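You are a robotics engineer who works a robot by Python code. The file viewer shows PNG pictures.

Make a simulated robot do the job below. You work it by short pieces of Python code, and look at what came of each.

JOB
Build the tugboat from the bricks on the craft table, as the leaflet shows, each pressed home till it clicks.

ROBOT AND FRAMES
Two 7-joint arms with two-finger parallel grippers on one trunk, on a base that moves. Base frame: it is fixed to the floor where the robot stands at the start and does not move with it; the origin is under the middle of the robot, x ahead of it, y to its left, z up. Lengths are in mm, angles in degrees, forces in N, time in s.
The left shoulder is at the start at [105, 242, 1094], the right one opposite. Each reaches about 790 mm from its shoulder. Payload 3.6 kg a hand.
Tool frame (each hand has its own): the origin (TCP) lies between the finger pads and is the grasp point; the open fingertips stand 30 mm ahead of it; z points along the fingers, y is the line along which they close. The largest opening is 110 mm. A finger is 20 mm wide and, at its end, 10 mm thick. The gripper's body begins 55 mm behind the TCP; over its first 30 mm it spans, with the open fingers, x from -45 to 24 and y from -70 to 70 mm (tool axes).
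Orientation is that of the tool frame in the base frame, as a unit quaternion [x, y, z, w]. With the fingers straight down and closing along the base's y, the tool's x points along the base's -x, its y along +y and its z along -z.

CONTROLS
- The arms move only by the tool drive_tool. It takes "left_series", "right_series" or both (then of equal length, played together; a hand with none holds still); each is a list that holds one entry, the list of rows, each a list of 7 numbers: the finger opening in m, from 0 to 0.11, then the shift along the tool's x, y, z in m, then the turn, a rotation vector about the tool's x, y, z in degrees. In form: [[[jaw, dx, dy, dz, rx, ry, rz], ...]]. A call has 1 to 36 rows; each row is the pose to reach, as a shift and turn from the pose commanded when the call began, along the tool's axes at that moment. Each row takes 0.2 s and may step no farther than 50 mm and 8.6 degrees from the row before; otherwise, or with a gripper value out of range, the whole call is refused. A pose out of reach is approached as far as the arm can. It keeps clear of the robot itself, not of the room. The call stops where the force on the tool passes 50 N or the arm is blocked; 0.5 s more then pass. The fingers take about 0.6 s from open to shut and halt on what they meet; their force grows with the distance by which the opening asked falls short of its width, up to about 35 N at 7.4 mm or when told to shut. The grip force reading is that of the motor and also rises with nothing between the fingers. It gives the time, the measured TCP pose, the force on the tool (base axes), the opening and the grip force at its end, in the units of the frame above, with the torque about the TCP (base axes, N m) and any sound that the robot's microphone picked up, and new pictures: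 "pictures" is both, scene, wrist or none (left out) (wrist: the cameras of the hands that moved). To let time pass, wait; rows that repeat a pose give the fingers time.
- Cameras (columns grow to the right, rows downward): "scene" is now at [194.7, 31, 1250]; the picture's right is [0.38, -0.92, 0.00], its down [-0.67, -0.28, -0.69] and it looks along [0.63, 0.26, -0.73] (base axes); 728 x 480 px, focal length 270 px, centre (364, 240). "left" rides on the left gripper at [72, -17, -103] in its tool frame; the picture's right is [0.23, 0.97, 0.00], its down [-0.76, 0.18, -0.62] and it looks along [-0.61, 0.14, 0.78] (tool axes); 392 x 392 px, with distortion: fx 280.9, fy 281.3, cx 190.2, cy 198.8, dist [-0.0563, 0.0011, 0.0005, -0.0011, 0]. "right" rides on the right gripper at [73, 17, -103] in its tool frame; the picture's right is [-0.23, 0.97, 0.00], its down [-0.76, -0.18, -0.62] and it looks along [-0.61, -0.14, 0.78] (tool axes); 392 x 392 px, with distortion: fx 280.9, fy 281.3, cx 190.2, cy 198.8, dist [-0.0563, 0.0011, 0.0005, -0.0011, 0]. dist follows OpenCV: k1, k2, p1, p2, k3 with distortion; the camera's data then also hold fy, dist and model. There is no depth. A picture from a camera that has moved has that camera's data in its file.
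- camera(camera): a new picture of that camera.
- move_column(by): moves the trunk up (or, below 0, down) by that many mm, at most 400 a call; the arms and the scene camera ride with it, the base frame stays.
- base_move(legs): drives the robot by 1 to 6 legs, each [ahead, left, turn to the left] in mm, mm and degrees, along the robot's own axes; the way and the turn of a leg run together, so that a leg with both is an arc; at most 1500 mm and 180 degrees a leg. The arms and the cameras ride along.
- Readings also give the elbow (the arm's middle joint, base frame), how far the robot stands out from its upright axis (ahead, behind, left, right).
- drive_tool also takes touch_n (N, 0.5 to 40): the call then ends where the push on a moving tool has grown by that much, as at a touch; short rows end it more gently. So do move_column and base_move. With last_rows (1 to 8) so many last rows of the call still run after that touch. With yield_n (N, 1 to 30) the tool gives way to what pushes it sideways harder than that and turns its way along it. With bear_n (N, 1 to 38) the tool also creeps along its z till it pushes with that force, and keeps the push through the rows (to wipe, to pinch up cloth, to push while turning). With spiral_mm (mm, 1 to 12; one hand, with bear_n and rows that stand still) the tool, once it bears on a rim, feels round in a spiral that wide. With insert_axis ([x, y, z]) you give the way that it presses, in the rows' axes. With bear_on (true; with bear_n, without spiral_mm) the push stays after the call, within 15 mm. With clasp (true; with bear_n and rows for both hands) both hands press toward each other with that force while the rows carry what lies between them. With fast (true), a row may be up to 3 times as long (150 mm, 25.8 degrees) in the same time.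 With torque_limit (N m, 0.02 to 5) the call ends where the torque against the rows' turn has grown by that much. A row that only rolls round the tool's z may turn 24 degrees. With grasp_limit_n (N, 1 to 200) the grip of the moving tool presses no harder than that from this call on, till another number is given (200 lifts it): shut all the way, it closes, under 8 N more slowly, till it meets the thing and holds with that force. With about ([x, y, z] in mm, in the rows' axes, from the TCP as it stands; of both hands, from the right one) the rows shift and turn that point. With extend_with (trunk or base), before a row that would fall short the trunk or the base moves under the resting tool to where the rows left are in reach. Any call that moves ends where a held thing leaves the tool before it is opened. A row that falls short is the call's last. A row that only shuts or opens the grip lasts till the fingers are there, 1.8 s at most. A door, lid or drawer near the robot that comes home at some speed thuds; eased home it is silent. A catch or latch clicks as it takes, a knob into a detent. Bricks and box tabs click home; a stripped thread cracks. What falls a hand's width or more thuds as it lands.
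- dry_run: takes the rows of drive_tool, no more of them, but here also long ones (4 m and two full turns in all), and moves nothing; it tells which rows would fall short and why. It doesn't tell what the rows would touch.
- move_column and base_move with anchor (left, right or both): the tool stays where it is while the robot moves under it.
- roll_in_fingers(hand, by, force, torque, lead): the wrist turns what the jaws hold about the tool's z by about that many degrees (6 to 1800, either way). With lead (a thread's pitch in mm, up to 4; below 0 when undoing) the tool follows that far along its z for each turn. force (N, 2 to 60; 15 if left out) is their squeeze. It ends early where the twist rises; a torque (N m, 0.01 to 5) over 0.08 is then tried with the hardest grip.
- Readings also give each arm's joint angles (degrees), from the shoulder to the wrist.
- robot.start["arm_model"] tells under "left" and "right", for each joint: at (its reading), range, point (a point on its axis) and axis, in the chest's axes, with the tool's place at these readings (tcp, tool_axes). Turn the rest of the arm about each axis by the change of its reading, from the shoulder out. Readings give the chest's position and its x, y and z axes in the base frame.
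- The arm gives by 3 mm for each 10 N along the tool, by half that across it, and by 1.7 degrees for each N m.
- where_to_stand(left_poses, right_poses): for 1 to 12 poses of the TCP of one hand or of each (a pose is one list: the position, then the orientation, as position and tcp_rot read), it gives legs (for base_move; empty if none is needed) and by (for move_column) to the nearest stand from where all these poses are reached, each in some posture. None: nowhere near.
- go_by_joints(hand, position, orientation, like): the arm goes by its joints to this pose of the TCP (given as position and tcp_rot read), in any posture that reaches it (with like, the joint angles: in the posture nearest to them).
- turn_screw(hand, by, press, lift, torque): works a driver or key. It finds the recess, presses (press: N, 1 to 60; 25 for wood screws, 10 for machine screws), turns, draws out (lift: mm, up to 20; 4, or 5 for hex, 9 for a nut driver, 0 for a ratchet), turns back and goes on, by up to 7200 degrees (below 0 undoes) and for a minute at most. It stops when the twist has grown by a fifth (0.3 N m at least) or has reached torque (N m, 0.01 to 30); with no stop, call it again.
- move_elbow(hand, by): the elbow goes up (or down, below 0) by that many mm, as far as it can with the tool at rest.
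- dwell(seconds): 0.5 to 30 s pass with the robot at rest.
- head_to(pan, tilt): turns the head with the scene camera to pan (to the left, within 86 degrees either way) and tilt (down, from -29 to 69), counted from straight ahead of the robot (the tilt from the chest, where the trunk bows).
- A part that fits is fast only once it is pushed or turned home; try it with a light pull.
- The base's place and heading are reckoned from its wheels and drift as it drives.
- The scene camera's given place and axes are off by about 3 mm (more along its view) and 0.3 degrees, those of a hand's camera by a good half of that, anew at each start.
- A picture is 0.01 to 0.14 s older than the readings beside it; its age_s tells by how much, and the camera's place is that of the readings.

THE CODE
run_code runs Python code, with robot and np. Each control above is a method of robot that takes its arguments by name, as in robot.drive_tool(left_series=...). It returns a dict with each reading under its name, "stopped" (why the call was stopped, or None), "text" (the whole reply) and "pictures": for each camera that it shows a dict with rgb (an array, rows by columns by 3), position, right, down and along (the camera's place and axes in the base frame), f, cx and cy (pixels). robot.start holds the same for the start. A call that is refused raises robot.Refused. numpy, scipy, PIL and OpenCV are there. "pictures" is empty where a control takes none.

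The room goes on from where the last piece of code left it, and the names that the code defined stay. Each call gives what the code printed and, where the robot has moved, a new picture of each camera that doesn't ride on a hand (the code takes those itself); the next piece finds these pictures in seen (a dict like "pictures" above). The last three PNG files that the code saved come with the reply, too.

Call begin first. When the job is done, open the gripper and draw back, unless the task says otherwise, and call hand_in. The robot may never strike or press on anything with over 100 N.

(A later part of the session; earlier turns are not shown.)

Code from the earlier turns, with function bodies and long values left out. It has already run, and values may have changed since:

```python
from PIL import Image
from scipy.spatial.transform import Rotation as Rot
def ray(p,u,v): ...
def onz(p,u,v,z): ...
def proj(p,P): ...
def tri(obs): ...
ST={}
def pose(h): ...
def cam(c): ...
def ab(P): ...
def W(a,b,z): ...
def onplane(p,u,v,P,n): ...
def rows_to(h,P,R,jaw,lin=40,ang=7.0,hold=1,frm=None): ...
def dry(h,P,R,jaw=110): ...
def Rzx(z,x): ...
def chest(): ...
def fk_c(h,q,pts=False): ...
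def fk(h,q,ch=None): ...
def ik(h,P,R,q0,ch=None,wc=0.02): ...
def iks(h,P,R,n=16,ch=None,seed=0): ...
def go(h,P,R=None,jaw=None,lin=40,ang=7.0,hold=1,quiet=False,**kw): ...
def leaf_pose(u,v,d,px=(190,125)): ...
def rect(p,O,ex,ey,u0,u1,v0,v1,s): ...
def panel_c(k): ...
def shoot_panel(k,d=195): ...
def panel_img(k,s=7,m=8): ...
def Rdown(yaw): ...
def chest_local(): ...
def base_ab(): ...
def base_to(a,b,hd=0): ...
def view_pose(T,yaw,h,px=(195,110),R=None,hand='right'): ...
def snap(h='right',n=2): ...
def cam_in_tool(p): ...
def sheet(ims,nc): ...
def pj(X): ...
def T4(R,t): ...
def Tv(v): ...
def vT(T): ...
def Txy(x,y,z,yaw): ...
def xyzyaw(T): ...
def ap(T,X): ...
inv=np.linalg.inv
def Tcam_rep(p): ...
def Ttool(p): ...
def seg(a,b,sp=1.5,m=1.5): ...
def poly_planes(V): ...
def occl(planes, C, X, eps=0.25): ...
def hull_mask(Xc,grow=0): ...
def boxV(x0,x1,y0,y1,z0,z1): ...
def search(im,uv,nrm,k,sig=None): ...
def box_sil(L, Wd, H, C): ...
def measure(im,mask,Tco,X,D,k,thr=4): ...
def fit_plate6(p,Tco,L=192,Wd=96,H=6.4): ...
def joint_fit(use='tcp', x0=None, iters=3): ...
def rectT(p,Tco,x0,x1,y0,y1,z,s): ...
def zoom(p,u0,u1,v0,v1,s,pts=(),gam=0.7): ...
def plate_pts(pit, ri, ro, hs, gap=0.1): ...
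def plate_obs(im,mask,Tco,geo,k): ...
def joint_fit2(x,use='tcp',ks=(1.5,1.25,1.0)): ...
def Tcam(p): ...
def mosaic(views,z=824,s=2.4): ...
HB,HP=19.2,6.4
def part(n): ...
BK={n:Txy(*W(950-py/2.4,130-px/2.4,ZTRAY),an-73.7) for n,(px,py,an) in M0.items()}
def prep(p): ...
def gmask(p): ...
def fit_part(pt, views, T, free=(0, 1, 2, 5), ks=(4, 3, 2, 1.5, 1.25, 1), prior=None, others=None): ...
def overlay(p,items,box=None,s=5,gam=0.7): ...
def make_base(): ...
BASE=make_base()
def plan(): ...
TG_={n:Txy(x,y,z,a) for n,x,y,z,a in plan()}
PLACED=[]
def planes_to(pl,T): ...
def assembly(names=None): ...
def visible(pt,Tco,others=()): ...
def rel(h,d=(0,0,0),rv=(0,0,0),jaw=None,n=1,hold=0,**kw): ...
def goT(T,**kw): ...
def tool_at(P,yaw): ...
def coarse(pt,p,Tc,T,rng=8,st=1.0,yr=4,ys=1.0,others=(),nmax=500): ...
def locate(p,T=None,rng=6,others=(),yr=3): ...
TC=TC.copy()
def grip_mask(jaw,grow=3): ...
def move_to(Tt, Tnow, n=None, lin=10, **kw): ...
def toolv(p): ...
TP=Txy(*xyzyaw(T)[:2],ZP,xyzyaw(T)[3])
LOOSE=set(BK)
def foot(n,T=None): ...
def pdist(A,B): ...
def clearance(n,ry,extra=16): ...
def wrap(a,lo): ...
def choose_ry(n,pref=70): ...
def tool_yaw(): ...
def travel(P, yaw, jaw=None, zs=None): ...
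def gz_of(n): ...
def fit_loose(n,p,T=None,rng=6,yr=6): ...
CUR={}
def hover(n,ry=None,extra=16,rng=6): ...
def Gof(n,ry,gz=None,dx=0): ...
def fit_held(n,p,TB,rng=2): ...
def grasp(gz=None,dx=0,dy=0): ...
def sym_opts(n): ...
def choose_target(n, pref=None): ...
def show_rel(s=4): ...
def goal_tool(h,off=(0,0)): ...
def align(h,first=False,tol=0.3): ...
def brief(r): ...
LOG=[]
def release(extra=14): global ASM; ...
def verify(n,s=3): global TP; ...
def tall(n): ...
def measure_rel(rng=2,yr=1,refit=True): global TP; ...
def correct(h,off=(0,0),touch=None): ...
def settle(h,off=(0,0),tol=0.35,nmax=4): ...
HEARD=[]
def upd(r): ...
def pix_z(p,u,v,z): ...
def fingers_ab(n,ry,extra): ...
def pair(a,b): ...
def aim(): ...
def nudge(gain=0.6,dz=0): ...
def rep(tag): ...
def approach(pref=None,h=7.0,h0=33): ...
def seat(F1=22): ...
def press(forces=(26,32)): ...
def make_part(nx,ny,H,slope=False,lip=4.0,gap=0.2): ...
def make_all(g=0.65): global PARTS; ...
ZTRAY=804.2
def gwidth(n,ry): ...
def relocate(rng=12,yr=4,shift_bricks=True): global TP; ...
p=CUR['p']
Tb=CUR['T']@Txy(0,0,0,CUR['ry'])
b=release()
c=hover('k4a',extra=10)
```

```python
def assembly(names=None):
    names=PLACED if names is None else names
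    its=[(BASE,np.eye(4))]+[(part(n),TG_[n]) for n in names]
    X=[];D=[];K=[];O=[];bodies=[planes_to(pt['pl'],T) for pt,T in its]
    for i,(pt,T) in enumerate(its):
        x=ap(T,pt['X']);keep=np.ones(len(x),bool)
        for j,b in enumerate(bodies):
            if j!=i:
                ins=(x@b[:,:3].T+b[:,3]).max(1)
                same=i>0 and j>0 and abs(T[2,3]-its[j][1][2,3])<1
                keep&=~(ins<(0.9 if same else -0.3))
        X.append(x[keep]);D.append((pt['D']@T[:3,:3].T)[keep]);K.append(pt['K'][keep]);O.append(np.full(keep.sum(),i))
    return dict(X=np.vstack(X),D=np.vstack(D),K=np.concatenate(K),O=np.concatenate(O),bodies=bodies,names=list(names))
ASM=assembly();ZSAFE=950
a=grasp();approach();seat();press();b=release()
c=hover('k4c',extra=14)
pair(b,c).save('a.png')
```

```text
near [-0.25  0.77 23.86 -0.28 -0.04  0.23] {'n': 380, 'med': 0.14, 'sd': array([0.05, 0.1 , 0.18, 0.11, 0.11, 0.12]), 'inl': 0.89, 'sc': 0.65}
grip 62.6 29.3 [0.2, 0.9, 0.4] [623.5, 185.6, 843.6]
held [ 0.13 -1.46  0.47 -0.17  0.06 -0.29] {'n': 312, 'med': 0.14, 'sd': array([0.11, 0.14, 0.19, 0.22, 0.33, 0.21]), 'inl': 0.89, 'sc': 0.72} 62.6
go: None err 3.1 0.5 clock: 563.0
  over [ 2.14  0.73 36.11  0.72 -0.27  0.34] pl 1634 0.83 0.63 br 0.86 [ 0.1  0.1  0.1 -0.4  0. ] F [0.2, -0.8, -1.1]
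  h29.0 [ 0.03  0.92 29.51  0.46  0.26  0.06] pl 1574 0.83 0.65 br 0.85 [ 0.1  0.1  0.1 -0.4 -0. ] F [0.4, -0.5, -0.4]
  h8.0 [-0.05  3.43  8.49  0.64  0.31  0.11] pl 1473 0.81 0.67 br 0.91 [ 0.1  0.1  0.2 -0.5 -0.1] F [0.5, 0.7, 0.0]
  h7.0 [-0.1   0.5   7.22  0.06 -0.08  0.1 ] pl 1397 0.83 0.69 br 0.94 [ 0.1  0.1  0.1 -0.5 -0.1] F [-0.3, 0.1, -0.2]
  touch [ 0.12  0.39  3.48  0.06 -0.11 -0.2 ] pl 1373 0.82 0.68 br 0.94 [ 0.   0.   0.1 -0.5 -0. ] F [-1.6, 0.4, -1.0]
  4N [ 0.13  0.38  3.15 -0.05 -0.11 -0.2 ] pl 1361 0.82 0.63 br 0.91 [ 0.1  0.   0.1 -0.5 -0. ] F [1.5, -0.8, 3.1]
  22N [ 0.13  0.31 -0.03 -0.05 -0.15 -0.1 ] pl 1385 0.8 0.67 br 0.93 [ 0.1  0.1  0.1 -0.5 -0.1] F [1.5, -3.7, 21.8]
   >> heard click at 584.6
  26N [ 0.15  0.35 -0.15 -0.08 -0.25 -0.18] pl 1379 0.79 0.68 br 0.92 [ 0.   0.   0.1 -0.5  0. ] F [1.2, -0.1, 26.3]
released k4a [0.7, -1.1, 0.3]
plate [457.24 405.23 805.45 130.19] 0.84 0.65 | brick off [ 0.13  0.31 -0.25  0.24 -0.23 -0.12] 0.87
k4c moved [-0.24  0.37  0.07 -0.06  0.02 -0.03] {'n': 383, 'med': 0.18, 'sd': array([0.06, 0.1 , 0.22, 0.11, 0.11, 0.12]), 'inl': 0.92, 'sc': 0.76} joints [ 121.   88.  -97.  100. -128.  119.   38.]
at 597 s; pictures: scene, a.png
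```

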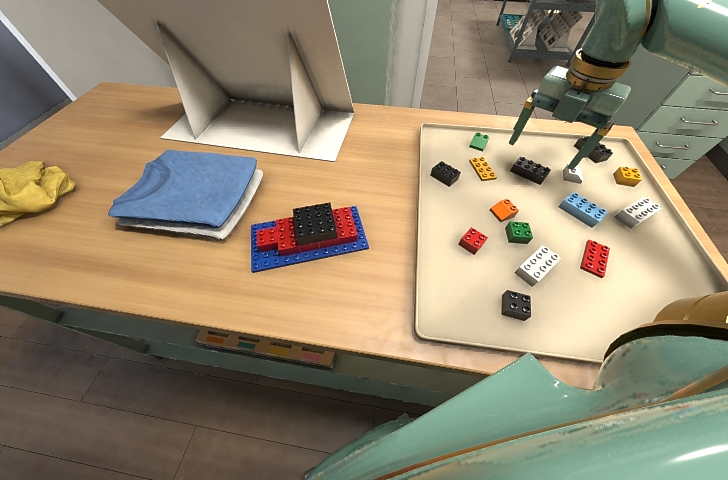

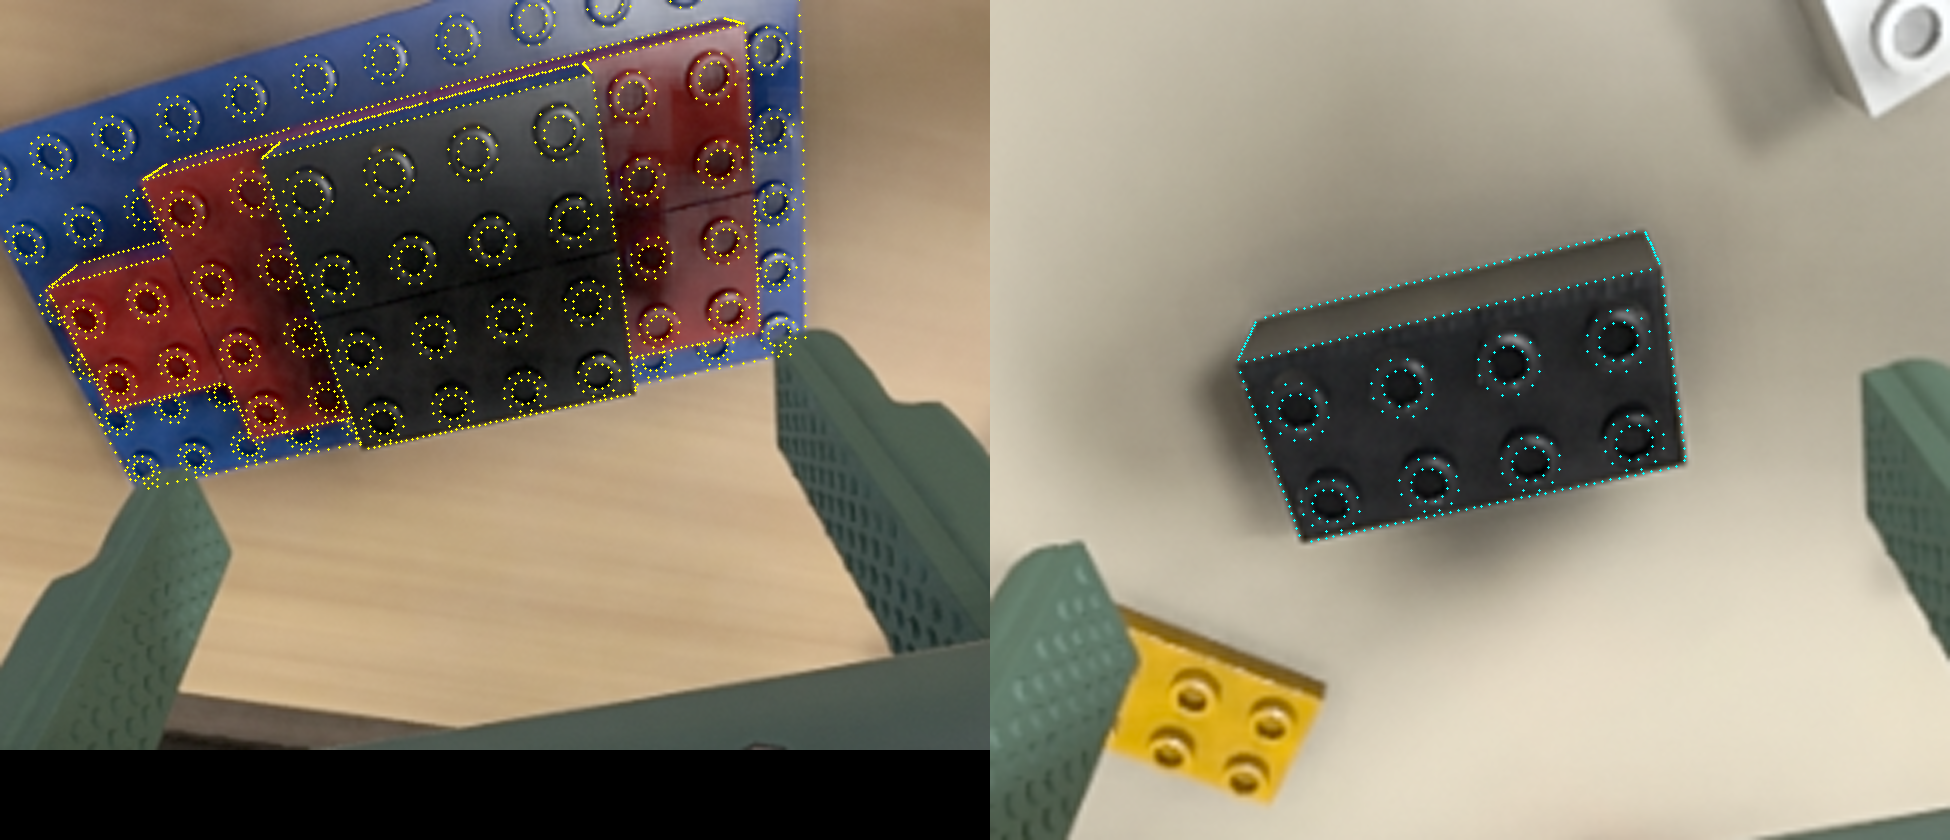

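```python
a=grasp();approach();seat();press();b=release()
n='k4d';x=xyzyaw(BK[n]);ry=choose_ry(n);print(ab(BK[n][:3,3]),x[3]+ry)
for z in(950,842): print(ik('right',np.array([x[0],x[1],z]),Rdown(x[3]+ry),ST['right_joint angles']))
Image.fromarray(b).save('a.png')
```

```text
near [-0.28 -0.61 23.92  0.04 -0.05  0.14] {'n': 379, 'med': 0.17, 'sd': array([0.05, 0.09, 0.18, 0.11, 0.11, 0.12]), 'inl': 0.88, 'sc': 0.79}
grip 62.5 31.3 [-0.4, 0.2, 0.2] [788.4, 87.8, 843.7]
held [ 0.02 -0.51 -0.49 -0.06  0.48  0.08] {'n': 320, 'med': 0.19, 'sd': array([0.11, 0.13, 0.18, 0.22, 0.31, 0.19]), 'inl': 0.89, 'sc': 0.79} 62.5
  over [-3.22  0.73 34.19  0.6   0.61 -0.37] pl 608 0.85 0.55 br 0.9 [-0.  -0.1  0.1 -0.4  0. ] F [0.0, 0.4, 0.6]
  h29.0 [-2.42  0.56 29.33  0.49  0.14  0.17] pl 591 0.83 0.6 br 0.89 [ 0.  -0.1  0.2 -0.4 -0.1] F [-0.2, 1.1, 0.5]
  h8.0 [-2.95 -0.34  8.91  0.23  0.27 -0.11] pl 521 0.79 0.71 br 0.88 [ 0.  -0.1  0.1 -0.5 -0.1] F [0.2, -0.3, -0.1]
  h7.0 [-0.16 -0.77  6.83  0.15  0.32 -0.11] pl 453 0.78 0.69 br 0.88 [ 0.  -0.1  0.1 -0.5 -0.1] F [-0.3, 0.0, -0.2]
  h7.0 [-0.9  -0.56  6.71  0.06 -0.18 -0.18] pl 465 0.79 0.61 br 0.88 [ 0.  -0.1  0.1 -0.5 -0.1] F [0.4, -0.8, 0.6]
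  h7.0 [-0.4  -0.09  7.32  0.08 -0.1  -0.16] pl 487 0.79 0.6 br 0.89 [ 0.  -0.1  0.1 -0.5 -0.1] F [0.8, 0.3, 0.3]
  touch [-0.47 -0.14  3.83 -0.07 -0.1  -0.42] pl 425 0.76 0.64 br 0.87 [ 0.  -0.1  0.1 -0.5 -0.1] F [-0.7, -0.3, -0.1]
  4N [-0.51  0.04  2.78 -0.05 -0.18 -0.22] pl 444 0.8 0.57 br 0.88 [ 0.  -0.1  0.2 -0.5 -0.1] F [-1.3, 1.0, 2.7]
  22N [-0.49  0.01 -0.61 -0.17  0.03 -0.3 ] pl 488 0.78 0.68 br 0.89 [ 0.  -0.1  0.2 -0.5 -0.1] F [0.8, -2.0, 21.6]
  26N [-0.48  0.01 -0.68 -0.02  0.22 -0.28] pl 485 0.82 0.69 br 0.87 [ 0.  -0.1  0.2 -0.6 -0.1] F [2.3, -1.3, 25.5]
   >> heard click at 635.7
  32N [-0.46 -0.07 -0.9  -0.09  0.23 -0.22] pl 461 0.75 0.62 br 0.82 [-0.  -0.3  0.5 -1.   0.2] F [2.3, -2.1, 33.1]
released k4c [0.7, -0.8, 0.2]
plate [456.52 405.9  807.1  130.63] 0.85 0.6 | brick off [-0.08 -0.14  0.41  0.22  0.07  0.01] 0.87
[ 874.88 -282.26  804.2 ] 135.53849932584453
(array([ 136.97,   78.33, -106.44,   53.39, -139.72,  129.84, -157.05]), np.float64(0.032901636328095195), np.float64(14.949452143809424))
(array([ 106.7 ,   82.2 ,  -90.14,   58.07, -124.15,  108.11, -142.78]), np.float64(0.01707081842501401), np.float64(29.224774685740584))
at 642 s; pictures: scene, a.png
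```

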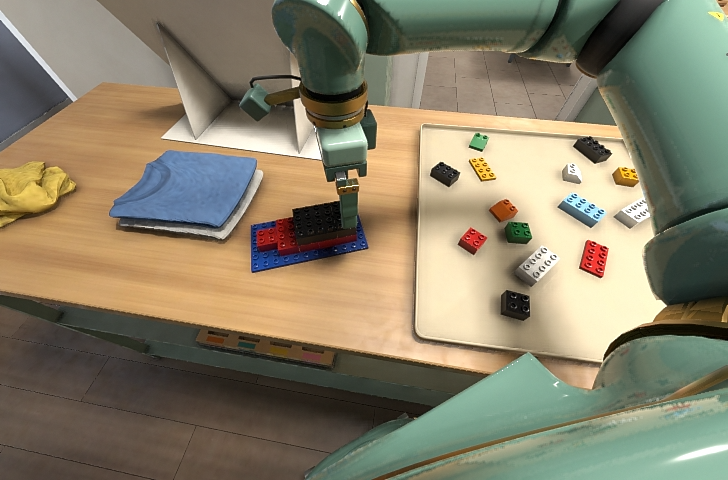

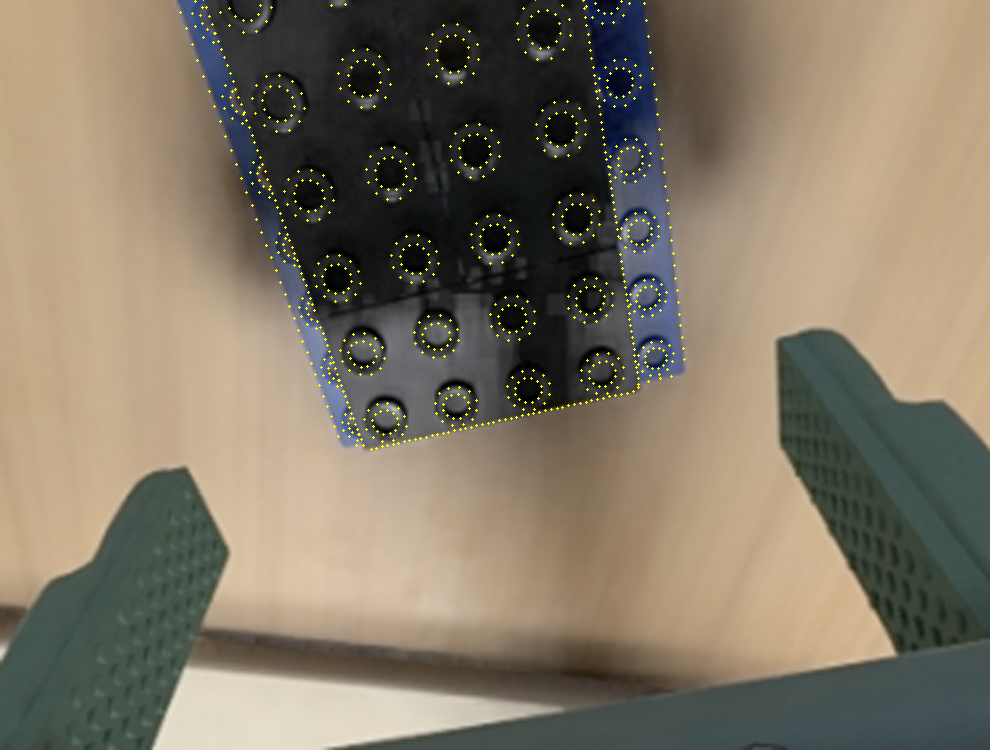

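```python
print(clearance('k4d',0),xyzyaw(BK['k4d']))
c=hover('k4d',ry=180,extra=14,rng=9)
Image.fromarray(c).save('a.png');print(ST['right_elbow'])
```

```text
[(51.1, 'ws'), (64.4, 'y2')] [ 918.94  -25.37  804.2  -134.46]
go: None err 3.8 0.3 clock: 646.7
k4d moved [ 0.01  0.03  0.33 -0.05 -0.05 -0.34] {'n': 416, 'med': 0.15, 'sd': array([0.11, 0.05, 0.24, 0.11, 0.11, 0.1 ]), 'inl': 0.9, 'sc': 0.78} joints [ 120.   81.  -98.   57. -130.  116.  -58.]
[652.0, -129.3, 1055.2]
at 649 s; pictures: scene, a.png
```

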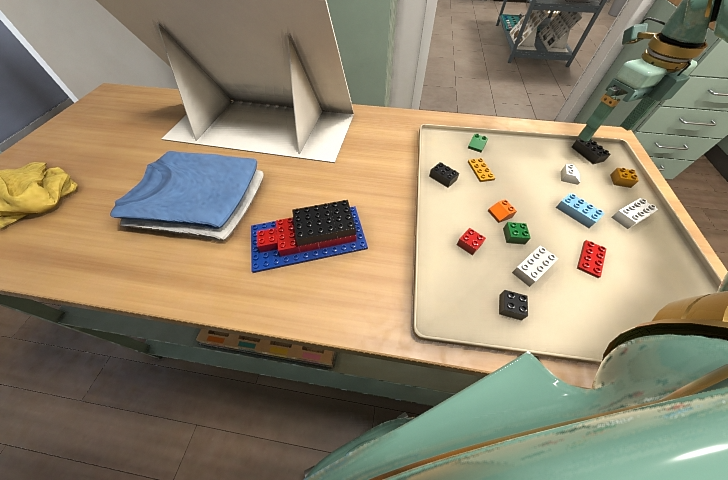

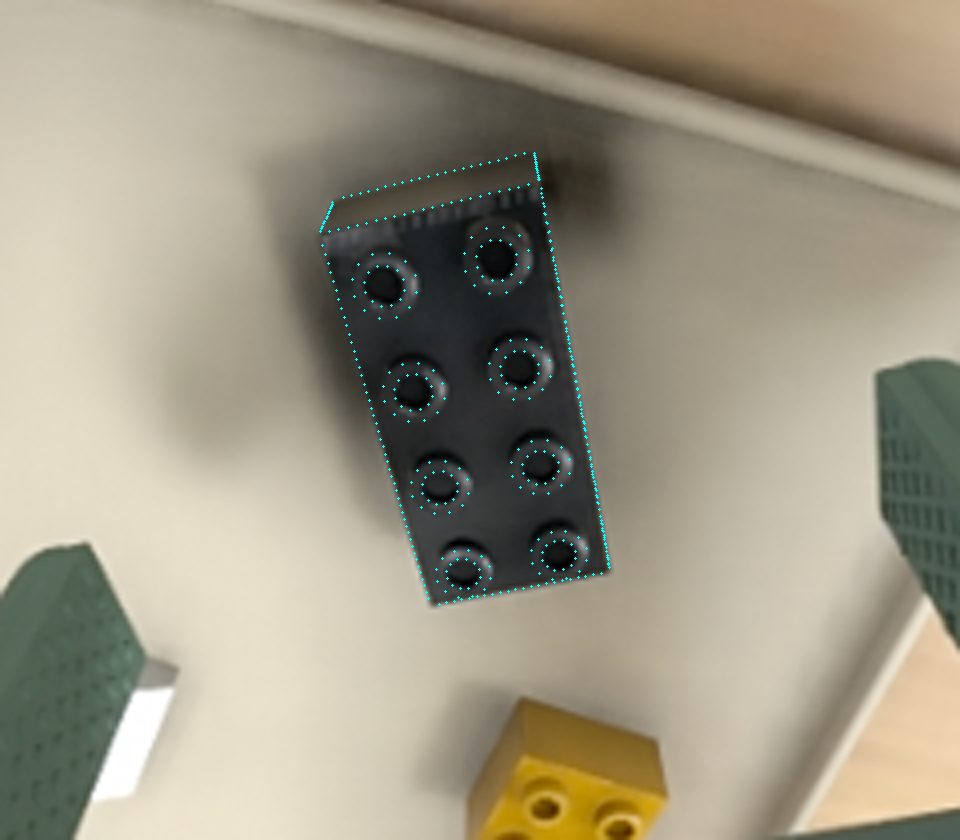

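```python
def put_down(a,b,yaw,extra=12):
    n=CUR['n'];Tb=Txy(*W(a,b,ZTRAY),yaw);X=Txy(0,0,14,0)@Tb@inv(CUR['TB'])
    travel(X[:3,3],xyzyaw(X)[3])
    r=rel('right',(0,0,20),n=25,touch_n=2.5);print('set down',r['stopped'] is not None,ST['right_position'],ST['right_contact_force'])
    if not r['stopped']: raise RuntimeError('no touch')
    p=snap();x=xyzyaw(toolv(p)@CUR['TB']);print('brick at',x)
    rel('right',jaw=gwidth(n,CUR['ry'])+extra,hold=2);rel('right',(0,0,-45),n=5)
    BK[n]=Txy(x[0],x[1],ZTRAY,x[3]);LOOSE.add(n)
a=grasp();put_down(800,-135,16.3+180)
print(clearance('k4d',90))
c=hover('k4d',extra=14)
pair(a,c).save('a.png')
```

```text
near [ 0.47 -0.09 23.81  0.28 -0.47 -0.08] {'n': 413, 'med': 0.17, 'sd': array([0.1 , 0.05, 0.2 , 0.11, 0.11, 0.09]), 'inl': 0.93, 'sc': 0.76}
grip 30.6 31.1 [0.5, -0.1, 0.1] [918.6, -25.0, 842.5]
held [-0.12  0.09  0.46 -0.38 -0.29  0.13] {'n': 309, 'med': 0.16, 'sd': array([0.13, 0.1 , 0.17, 0.26, 0.19, 0.11]), 'inl': 0.92, 'sc': 0.78} 30.6
set down True [805.6, 97.3, 842.8] [0.4, 0.2, 1.9]
brick at [ 806.67   97.02  804.93 -164.16]
[(52.1, 'yp'), (62.5, 'gs')]
k4d moved [ 1.56 -0.1   0.69  0.04 -0.02  0.28] {'n': 381, 'med': 0.17, 'sd': array([0.06, 0.11, 0.22, 0.11, 0.11, 0.13]), 'inl': 0.86, 'sc': 0.65} joints [ 112.   84.  -88.   94. -129.  118.  -84.]
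at 674 s; pictures: scene, a.png
```

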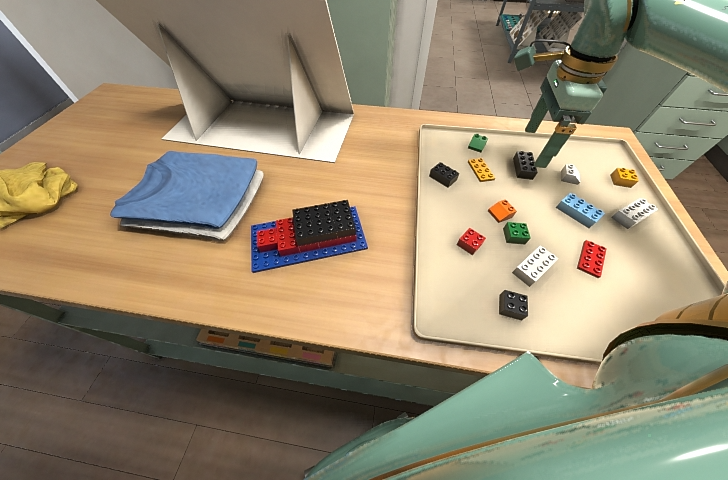

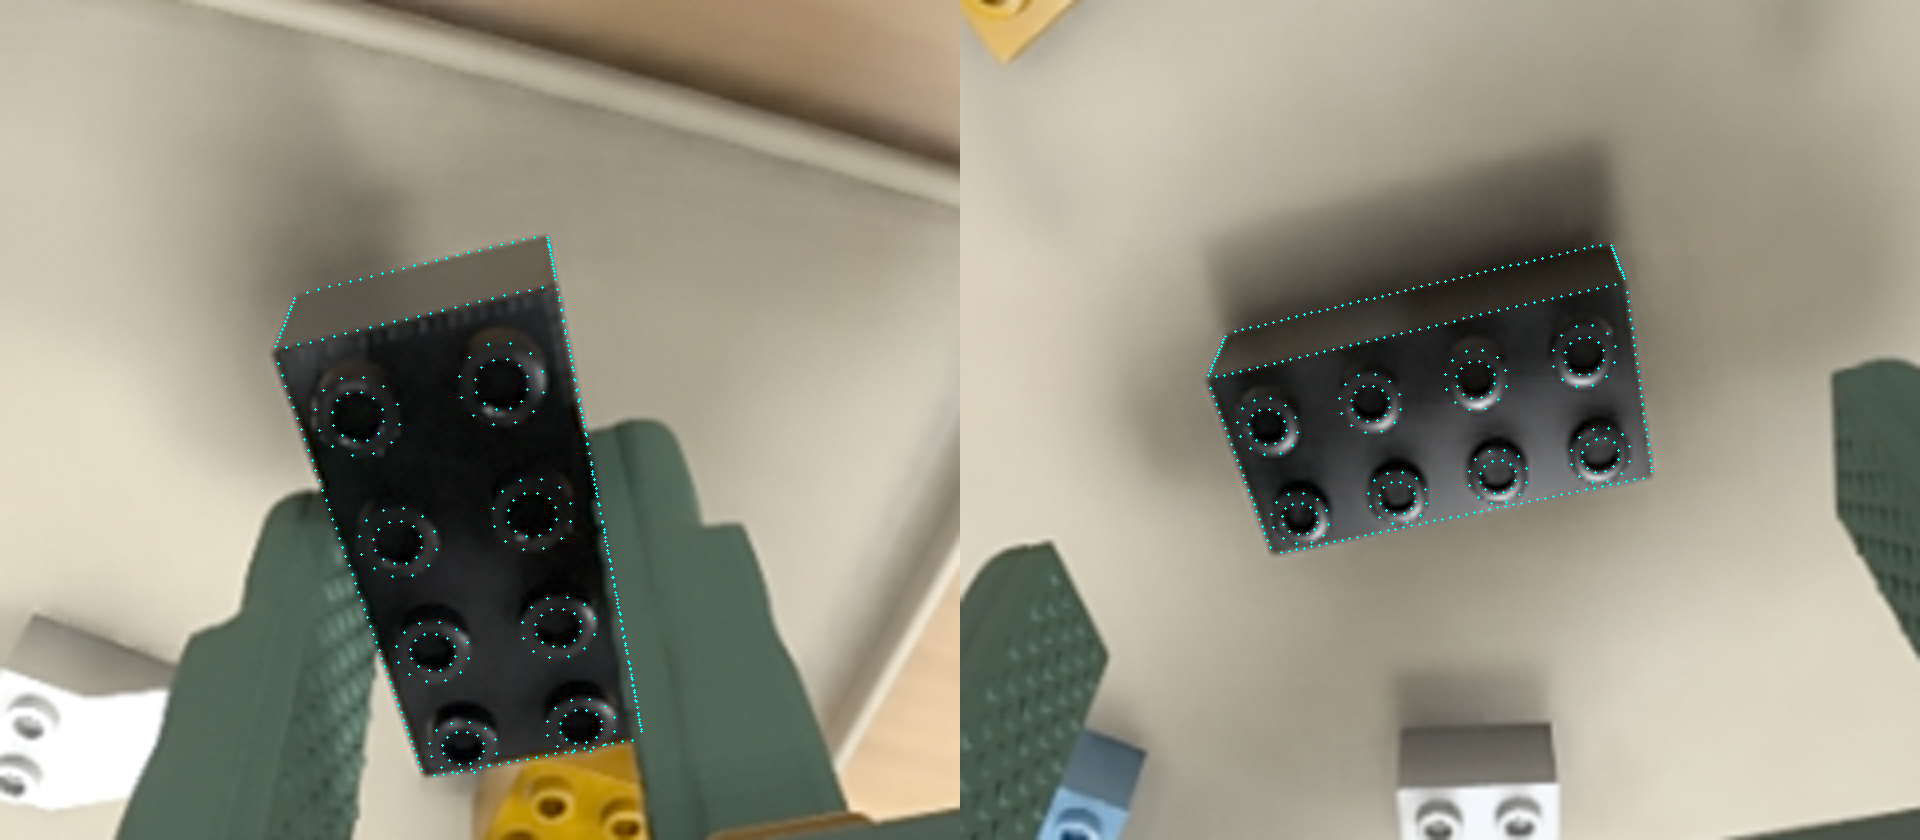

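```python
def press(forces=(27,32,37)):
    n=CUR['n'];k0=CUR['k0']
    clicked=lambda:any('click' in str(h[2]) for h in HEARD[k0:])
    for F in forces:
        if clicked() and CUR['err'][2]<0.9: break
        r=rel('right',n=1,hold=13,bear_n=F);measure_rel();rep('%dN'%F)
        if r['stopped']: print(r['stopped'])
    LOG.append((n,clicked(),CUR['err'].round(2).tolist()))
    if not(clicked() and CUR['err'][2]<0.9):
        rel('right',n=1,hold=9,bear_n=1.5);raise RuntimeError('no click')
BIAS=-0.3
a=grasp();approach();seat();press();b=release()
c=hover('k3',extra=14)
pair(b,c).save('a.png')
```

```text
near [-0.28 -0.21 23.16  0.14 -0.27  0.2 ] {'n': 391, 'med': 0.18, 'sd': array([0.05, 0.1 , 0.18, 0.11, 0.11, 0.13]), 'inl': 0.86, 'sc': 0.71}
grip 62.5 30.8 [-0.8, 0.0, 0.5] [806.8, 95.8, 842.2]
held [-0.1  -1.16  0.5   0.59 -0.22  0.13] {'n': 323, 'med': 0.17, 'sd': array([0.11, 0.12, 0.17, 0.21, 0.29, 0.17]), 'inl': 0.87, 'sc': 0.75} 62.5
  over [ 1.2   1.1  36.43  0.24  0.72  0.38] pl 1083 0.85 0.64 br 0.85 [ 0.   0.  -0.   0.1 -0.1] F [-0.4, 0.5, 1.3]
  h29.0 [ 1.06  0.95 29.2   0.09  0.42  0.41] pl 1103 0.82 0.65 br 0.85 [ 0.   0.   0.1  0.2 -0. ] F [-0.4, -0.2, -0.8]
  h29.0 [ 2.32  0.17 29.57  0.05 -0.15 -0.12] pl 1065 0.83 0.62 br 0.87 [ 0.   0.   0.   0.2 -0.1] F [-0.3, 0.0, -1.2]
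  h8.0 [ 1.88  0.55  7.3   0.03 -0.1  -0.13] pl 905 0.82 0.67 br 0.82 [-0.   0.1  0.   0.3  0. ] F [0.1, 0.6, -0.2]
  h7.0 [ 0.02 -0.54  7.75 -0.04 -0.24 -0.09] pl 919 0.82 0.69 br 0.87 [-0.  -0.   0.1  0.1  0.1] F [0.7, 0.2, 0.1]
  h7.0 [ 0.51 -0.04  7.19  0.05  0.28 -0.1 ] pl 927 0.82 0.64 br 0.87 [-0.  -0.   0.1  0.1  0.1] F [0.2, -0.1, 0.2]
  h7.0 [-0.28 -0.34  7.63  0.01  0.25 -0.1 ] pl 929 0.81 0.62 br 0.88 [-0.  -0.   0.1  0.1  0.1] F [-0.3, 0.0, 0.0]
  touch [-0.5   0.04  3.29  0.05  0.07  0.02] pl 895 0.81 0.68 br 0.9 [-0.  -0.1 -0.1 -0.1  0.1] F [0.1, -0.3, -0.6]
  4N [-0.51  0.06  3.13  0.08  0.05 -0.01] pl 901 0.81 0.71 br 0.89 [-0.  -0.1 -0.1 -0.1  0.1] F [-0.3, -1.6, 3.2]
  22N [-0.16  0.03  0.01 -0.32 -0.46  0.1 ] pl 888 0.83 0.67 br 0.86 [-0.  -0.1 -0.1 -0.2  0.1] F [-0.6, 0.9, 19.8]
  27N [-0.13  0.   -0.04 -0.22 -0.53  0.05] pl 880 0.83 0.72 br 0.86 [-0.  -0.2 -0.1 -0.3  0.1] F [0.9, 0.2, 26.8]
   >> heard click at 713.0
  32N [-0.2   0.01 -0.52 -0.03 -0.09  0.08] pl 884 0.86 0.67 br 0.86 [ 0.   0.   0.2  0.2 -0.3] F [1.8, -0.6, 32.8]
released k4d [-0.4, 0.8, 1.3]
plate [457.67 405.77 806.76 130.57] 0.87 0.63 | brick off [ 0.09  0.09 -0.2   0.11 -0.28  0.27] 0.87
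go: None err 3.1 0.2 clock: 720.2
go: None err 4.0 0.5 clock: 722.7
go: None err 3.8 0.5 clock: 724.0
k3 moved [ 0.99  0.16  0.39 -0.07 -0.03  0.11] {'n': 344, 'med': 0.13, 'sd': array([0.13, 0.05, 0.29, 0.11, 0.11, 0.13]), 'inl': 0.94, 'sc': 0.79} joints [ 101.   66.  -75.  105. -134.  124.  -24.]
at 725 s; pictures: scene, a.png
```

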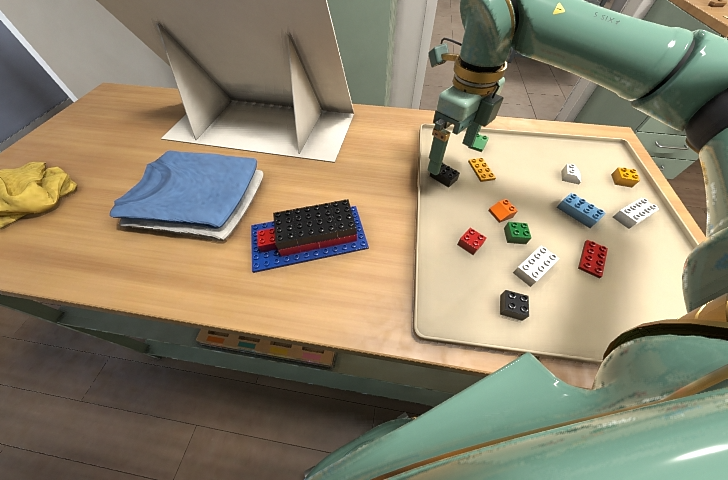

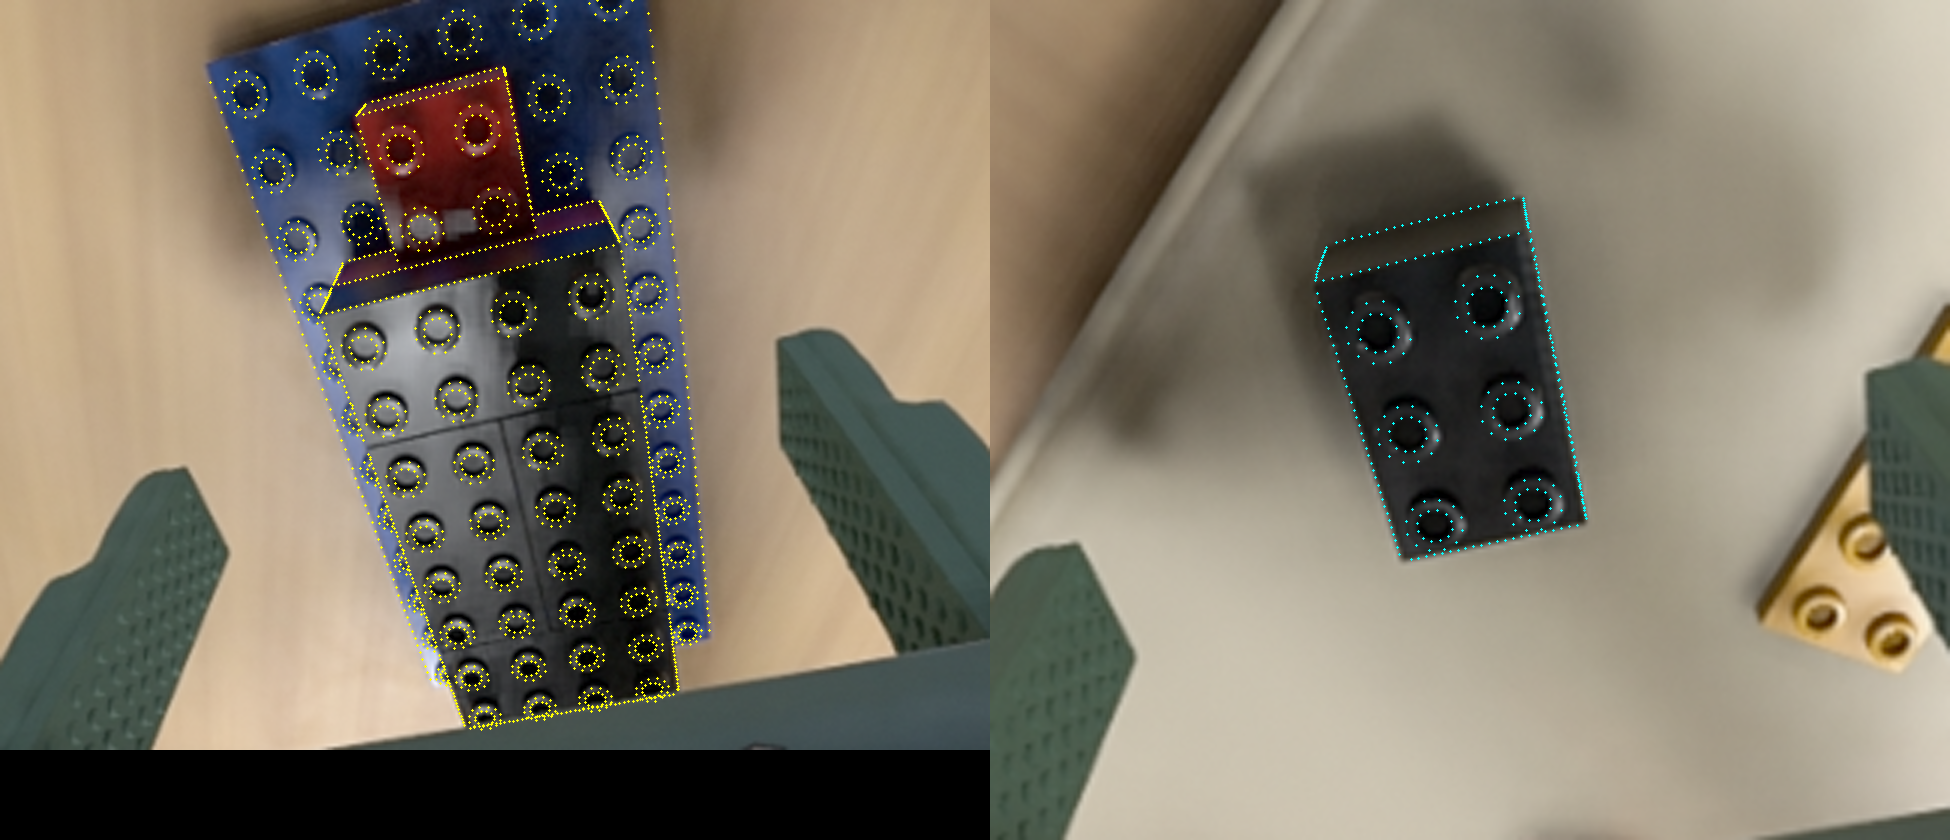

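```python
a=grasp(dx=-7);approach();seat();press();b=release()
print(xyzyaw(BK['os']),xyzyaw(BK['g2']))
c=hover('os',ry=0)
p=CUR['p'];Tg,ig=fit_loose('g2',p,rng=4,yr=3);print(ig,ap(inv(CUR['T']),np.c_[foot('g2',Tg),np.full(4,ZTRAY)]))
pair(b,c).save('a.png')
```

```text
near [-0.2  -0.23 23.62  0.14 -0.03 -0.29] {'n': 337, 'med': 0.12, 'sd': array([0.12, 0.05, 0.24, 0.11, 0.11, 0.12]), 'inl': 0.93, 'sc': 0.75}
grip 30.5 30.9 [-0.1, 0.6, -0.2] [700.5, 232.8, 842.9]
held [ 0.09  0.04  0.01 -0.39 -0.34  0.01] {'n': 245, 'med': 0.14, 'sd': array([0.13, 0.13, 0.2 , 0.32, 0.23, 0.19]), 'inl': 0.93, 'sc': 0.75} 30.5
  over [ 1.03  0.93 36.23  0.49  0.75  0.06] pl 467 0.87 0.66 br 0.86 [ 0.1 -0.1 -0.1 -0.1 -0.2] F [0.0, -0.3, -0.2]
  h29.0 [ 2.24 -0.56 29.05  0.19  0.23  0.13] pl 425 0.86 0.6 br 0.78 [ 0.1 -0.1 -0.1  0.  -0.1] F [-1.0, -0.1, 0.1]
  h8.0 [ 2.13 -0.96  9.89 -0.14  0.14 -0.12] pl 309 0.89 0.67 br 0.78 [-0.2  0.3  0.3  0.5  0.1] F [0.1, -0.2, -0.5]
  h7.0 [-0.02 -0.03  7.56  0.11 -0.39 -0.02] pl 316 0.88 0.66 br 0.76 [-0.1  0.   0.2  0.1  0.1] F [-0.2, 0.0, -0.1]
  touch [ 0.1  -1.41  4.96 -0.17 -0.53 -0.25] pl 307 0.88 0.67 br 0.76 [-0.3  0.2  0.3  0.4  0.3] F [0.2, 0.4, -0.3]
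  nudged [ 0.26 -0.26  4.49  0.33  0.11 -0.02] pl 317 0.89 0.7 br 0.76 [-0.2 -0.   0.2  0.   0.2] F [-0.8, 0.2, 0.4]
  nudged [ 0.26 -0.41  4.57  0.2   0.08 -0.11] pl 319 0.88 0.71 br 0.72 [-0.2  0.1  0.2  0.1  0.2] F [0.1, -0.1, -0.7]
  nudged [-0.02 -0.01  5.11  0.47  0.11  0.04] pl 317 0.91 0.65 br 0.85 [-0.1 -0.1 -0.  -0.1  0.2] F [-1.0, -0.3, 0.0]
  4N [-0.1   0.43  3.11  0.61  0.05  0.06] pl 317 0.88 0.68 br 0.87 [-0.1 -0.2 -0.1 -0.3  0.2] F [-0.6, -1.0, 3.4]
   >> heard click at 755.4
  22N [-0.04  0.37 -0.02  0.54 -0.   -0.01] pl 315 0.9 0.65 br 0.9 [-0.1 -0.2 -0.  -0.2  0.2] F [2.6, -2.2, 21.4]
released k3 [1.1, 0.0, 1.2]
plate [458.44 405.25 806.42 130.7 ] 0.82 0.56 | brick off [0.11 0.05 0.46 0.18 0.22 0.2 ] 0.81
[653.33 116.5  804.2  138.46] [614.42  84.9  804.2  -69.54]
go: None err 3.2 0.5 clock: 765.5
os moved [-2.31 -0.32  0.77 -0.01  0.02  0.6 ] {'n': 192, 'med': 0.16, 'sd': array([0.24, 0.07, 0.48, 0.12, 0.12, 0.28]), 'inl': 0.94, 'sc': 0.79} joints [ 109.   90.  -84.  129. -125.  117.  -87.]
{'n': 262, 'med': 0.24, 'sd': array([0.22, 0.09, 0.4 , 0.11, 0.12, 0.24]), 'inl': 0.86, 'sc': 0.72} [[ 30.59  56.48  -0.75]
 [  3.08  71.52  -0.76]
 [-11.96  44.01  -0.77]
 [ 15.55  28.97  -0.76]]
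at 767 s; pictures: scene, a.png
```

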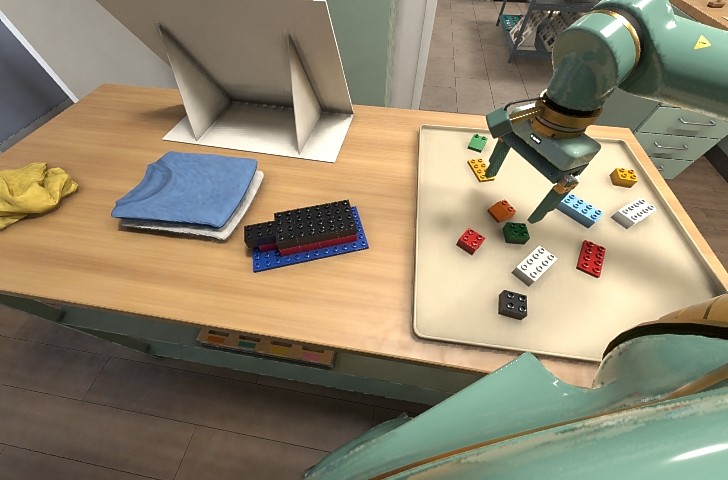

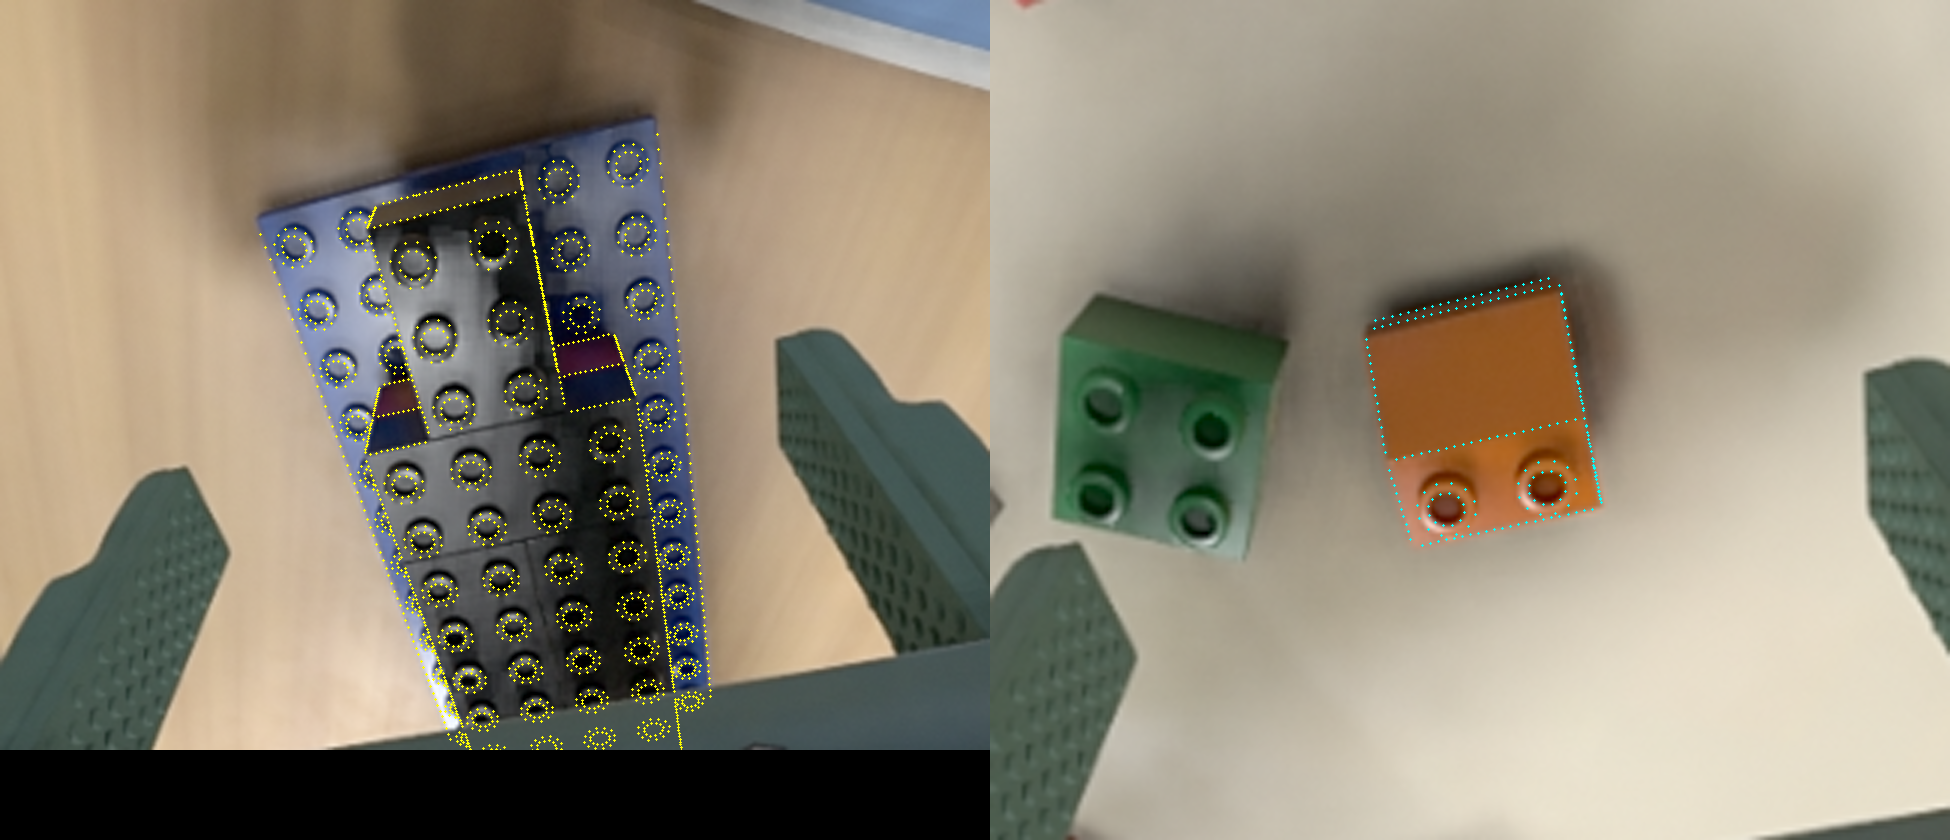

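```python
CUR['extra']=6.5
a=grasp(dx=-3)
ph=CUR['ph']
for lip in(4,5,6,6.4,7):
    pt=make_part(2,2,HB,True,lip=lip,gap=0.65)
    TB,ib=fit_part(pt,[(ph,TC)],CUR['TB'],free=range(6),prior=[3,3,1,.6,.6,1],ks=(2,1.5,1.25,1.25,1,1,1));print(lip,vT(CUR['G']@TB),ib['med'],ib['inl'],ib['n'])
Image.fromarray(overlay(ph,[(part('os'),inv(TC)@CUR['TB'],(0,255,255))],box=(130,250,80,200),s=8)).save('a.png')
```

```text
near [ 0.29 -0.61 24.23  0.15  0.09 -0.01] {'n': 187, 'med': 0.22, 'sd': array([0.23, 0.07, 0.44, 0.12, 0.12, 0.29]), 'inl': 0.88, 'sc': 0.75}
grip 30.5 31.2 [0.1, 0.0, -0.1] [656.7, 114.1, 843.8]
held [-0.7  -0.05  0.34  0.26  1.04  0.15] {'n': 115, 'med': 0.1, 'sd': array([0.25, 0.22, 0.41, 0.74, 0.51, 0.57]), 'inl': 0.91, 'sc': 0.76} 30.5
4 [-0.67 -0.06  0.43  0.29  1.13  0.18] 0.09 0.92 115
5 [-0.67 -0.06  0.44  0.28  1.14  0.15] 0.1 0.88 124
6 [-0.85 -0.05  0.2   0.25  1.12  0.2 ] 0.15 0.91 146
6.4 [-0.78 -0.06  0.28  0.23  1.12  0.3 ] 0.13 0.95 145
7 [-0.63 -0.12  0.5   0.19  1.17  0.27] 0.1 0.92 146
at 775 s; pictures: scene, a.png
```

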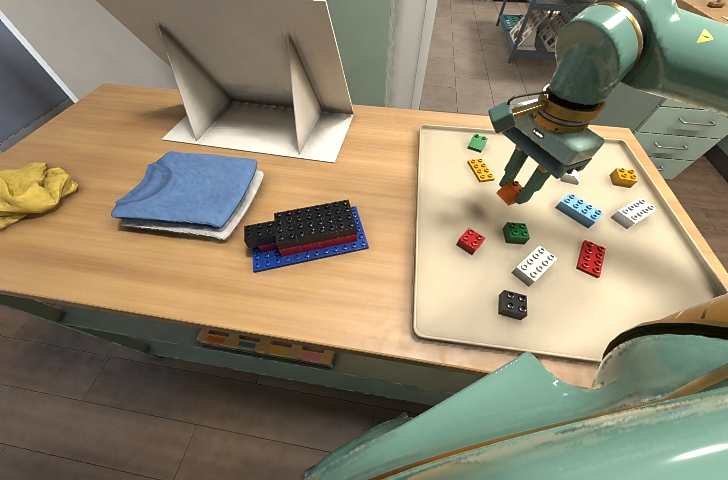

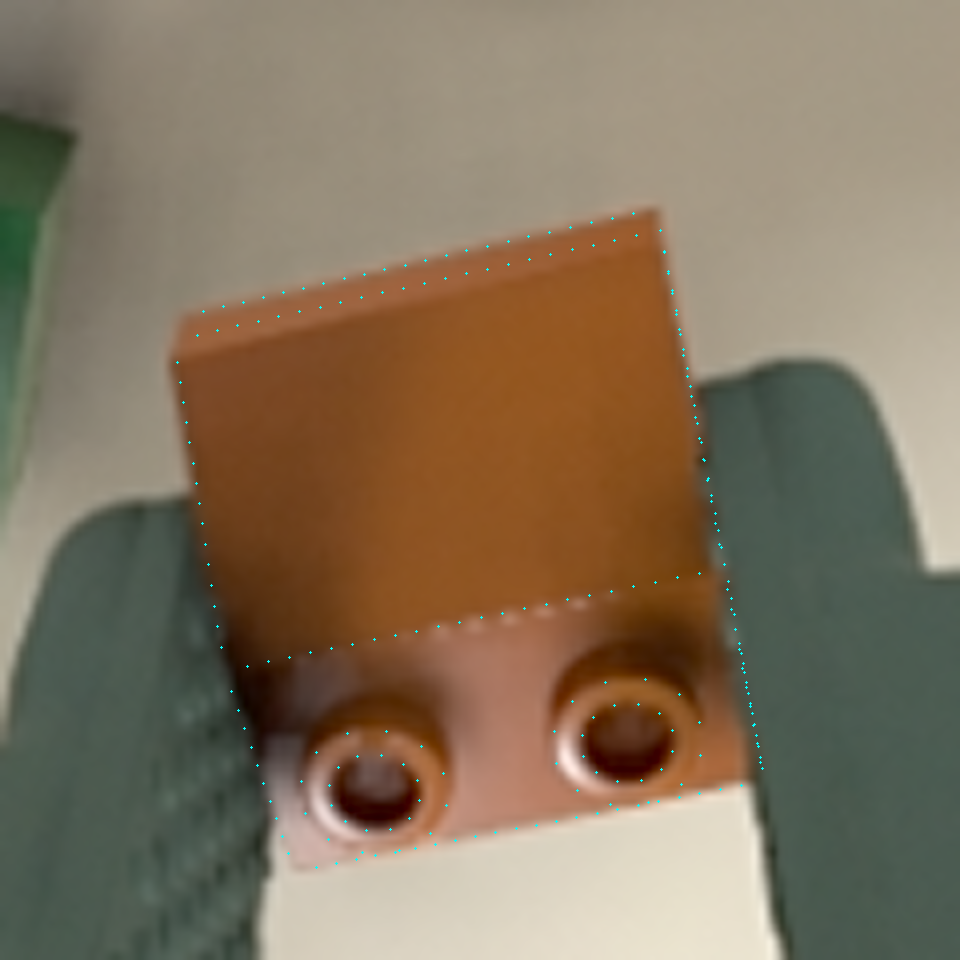

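```python
LIP=6.8;make_all()
def fit_held(n,p,TB,rng=2):
    T,sc=coarse(part(n),p,TC,TB,rng=rng,st=.5,yr=0)
    T,info=fit_part(part(n),[(p,TC)],T,free=range(6),prior=[3,3,0.7,.35,.35,.5],ks=(2,1.5,1.5,1.25,1.25,1,1));info['sc']=sc
    return T,info
CUR['TB'],ib=fit_held('os',ph,inv(CUR['G']));print(vT(CUR['G']@CUR['TB']),ib)
ZSAFE=960
Tt,ty=choose_target('os');X=TP@Tt@inv(CUR['TB']);print(ty,xyzyaw(X),ik('right',X[:3,3],Rot.from_matrix(X[:3,:3]),[100,40,-80,110,-120,110,120]))
approach();Image.fromarray(show_rel(3)).save('a.png');print(ST['right_joint angles'])
```

```text
[-0.6  -0.09  0.19  0.06  0.27  0.23] {'n': 146, 'med': 0.16, 'sd': array([0.17, 0.11, 0.3 , 0.3 , 0.3 , 0.29]), 'inl': 0.91, 'sc': 0.81}
179.7725601253518 [498.61 358.78 882.6  -49.53] (array([ 114.31,   34.82,  -92.59,  112.06, -119.01,  108.69,  143.2 ]), np.float64(0.011604466456820707), np.float64(28.802942629679507))
  over [-0.62 -1.9  34.43 -0.19  0.32 -0.44] pl 830 0.82 0.63 br 0.71 [ 0.1 -0.2  0.5 -0.  -0.3] F [0.4, -0.1, 0.7]
  h8.0 [-0.24  0.09  7.75 -0.24 -0.38 -0.36] pl 701 0.85 0.69 br 0.75 [ 0.1 -0.2  0.5 -0.  -0.3] F [-0.6, 0.2, -0.8]
  h7.0 [-0.07 -0.43  7.29 -0.07  0.12  0.15] pl 707 0.83 0.67 br 0.75 [ 0.1 -0.2  0.5 -0.  -0.3] F [0.0, -0.6, 0.5]
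  h7.0 [ 0.49  0.02  7.69 -0.06  0.15  0.1 ] pl 701 0.84 0.68 br 0.75 [ 0.1 -0.2  0.4 -0.  -0.2] F [-0.2, -0.7, 0.1]
[98.6, 33.0, -72.5, 112.4, -140.7, 132.3, 130.2]
at 790 s; pictures: scene, a.png
```

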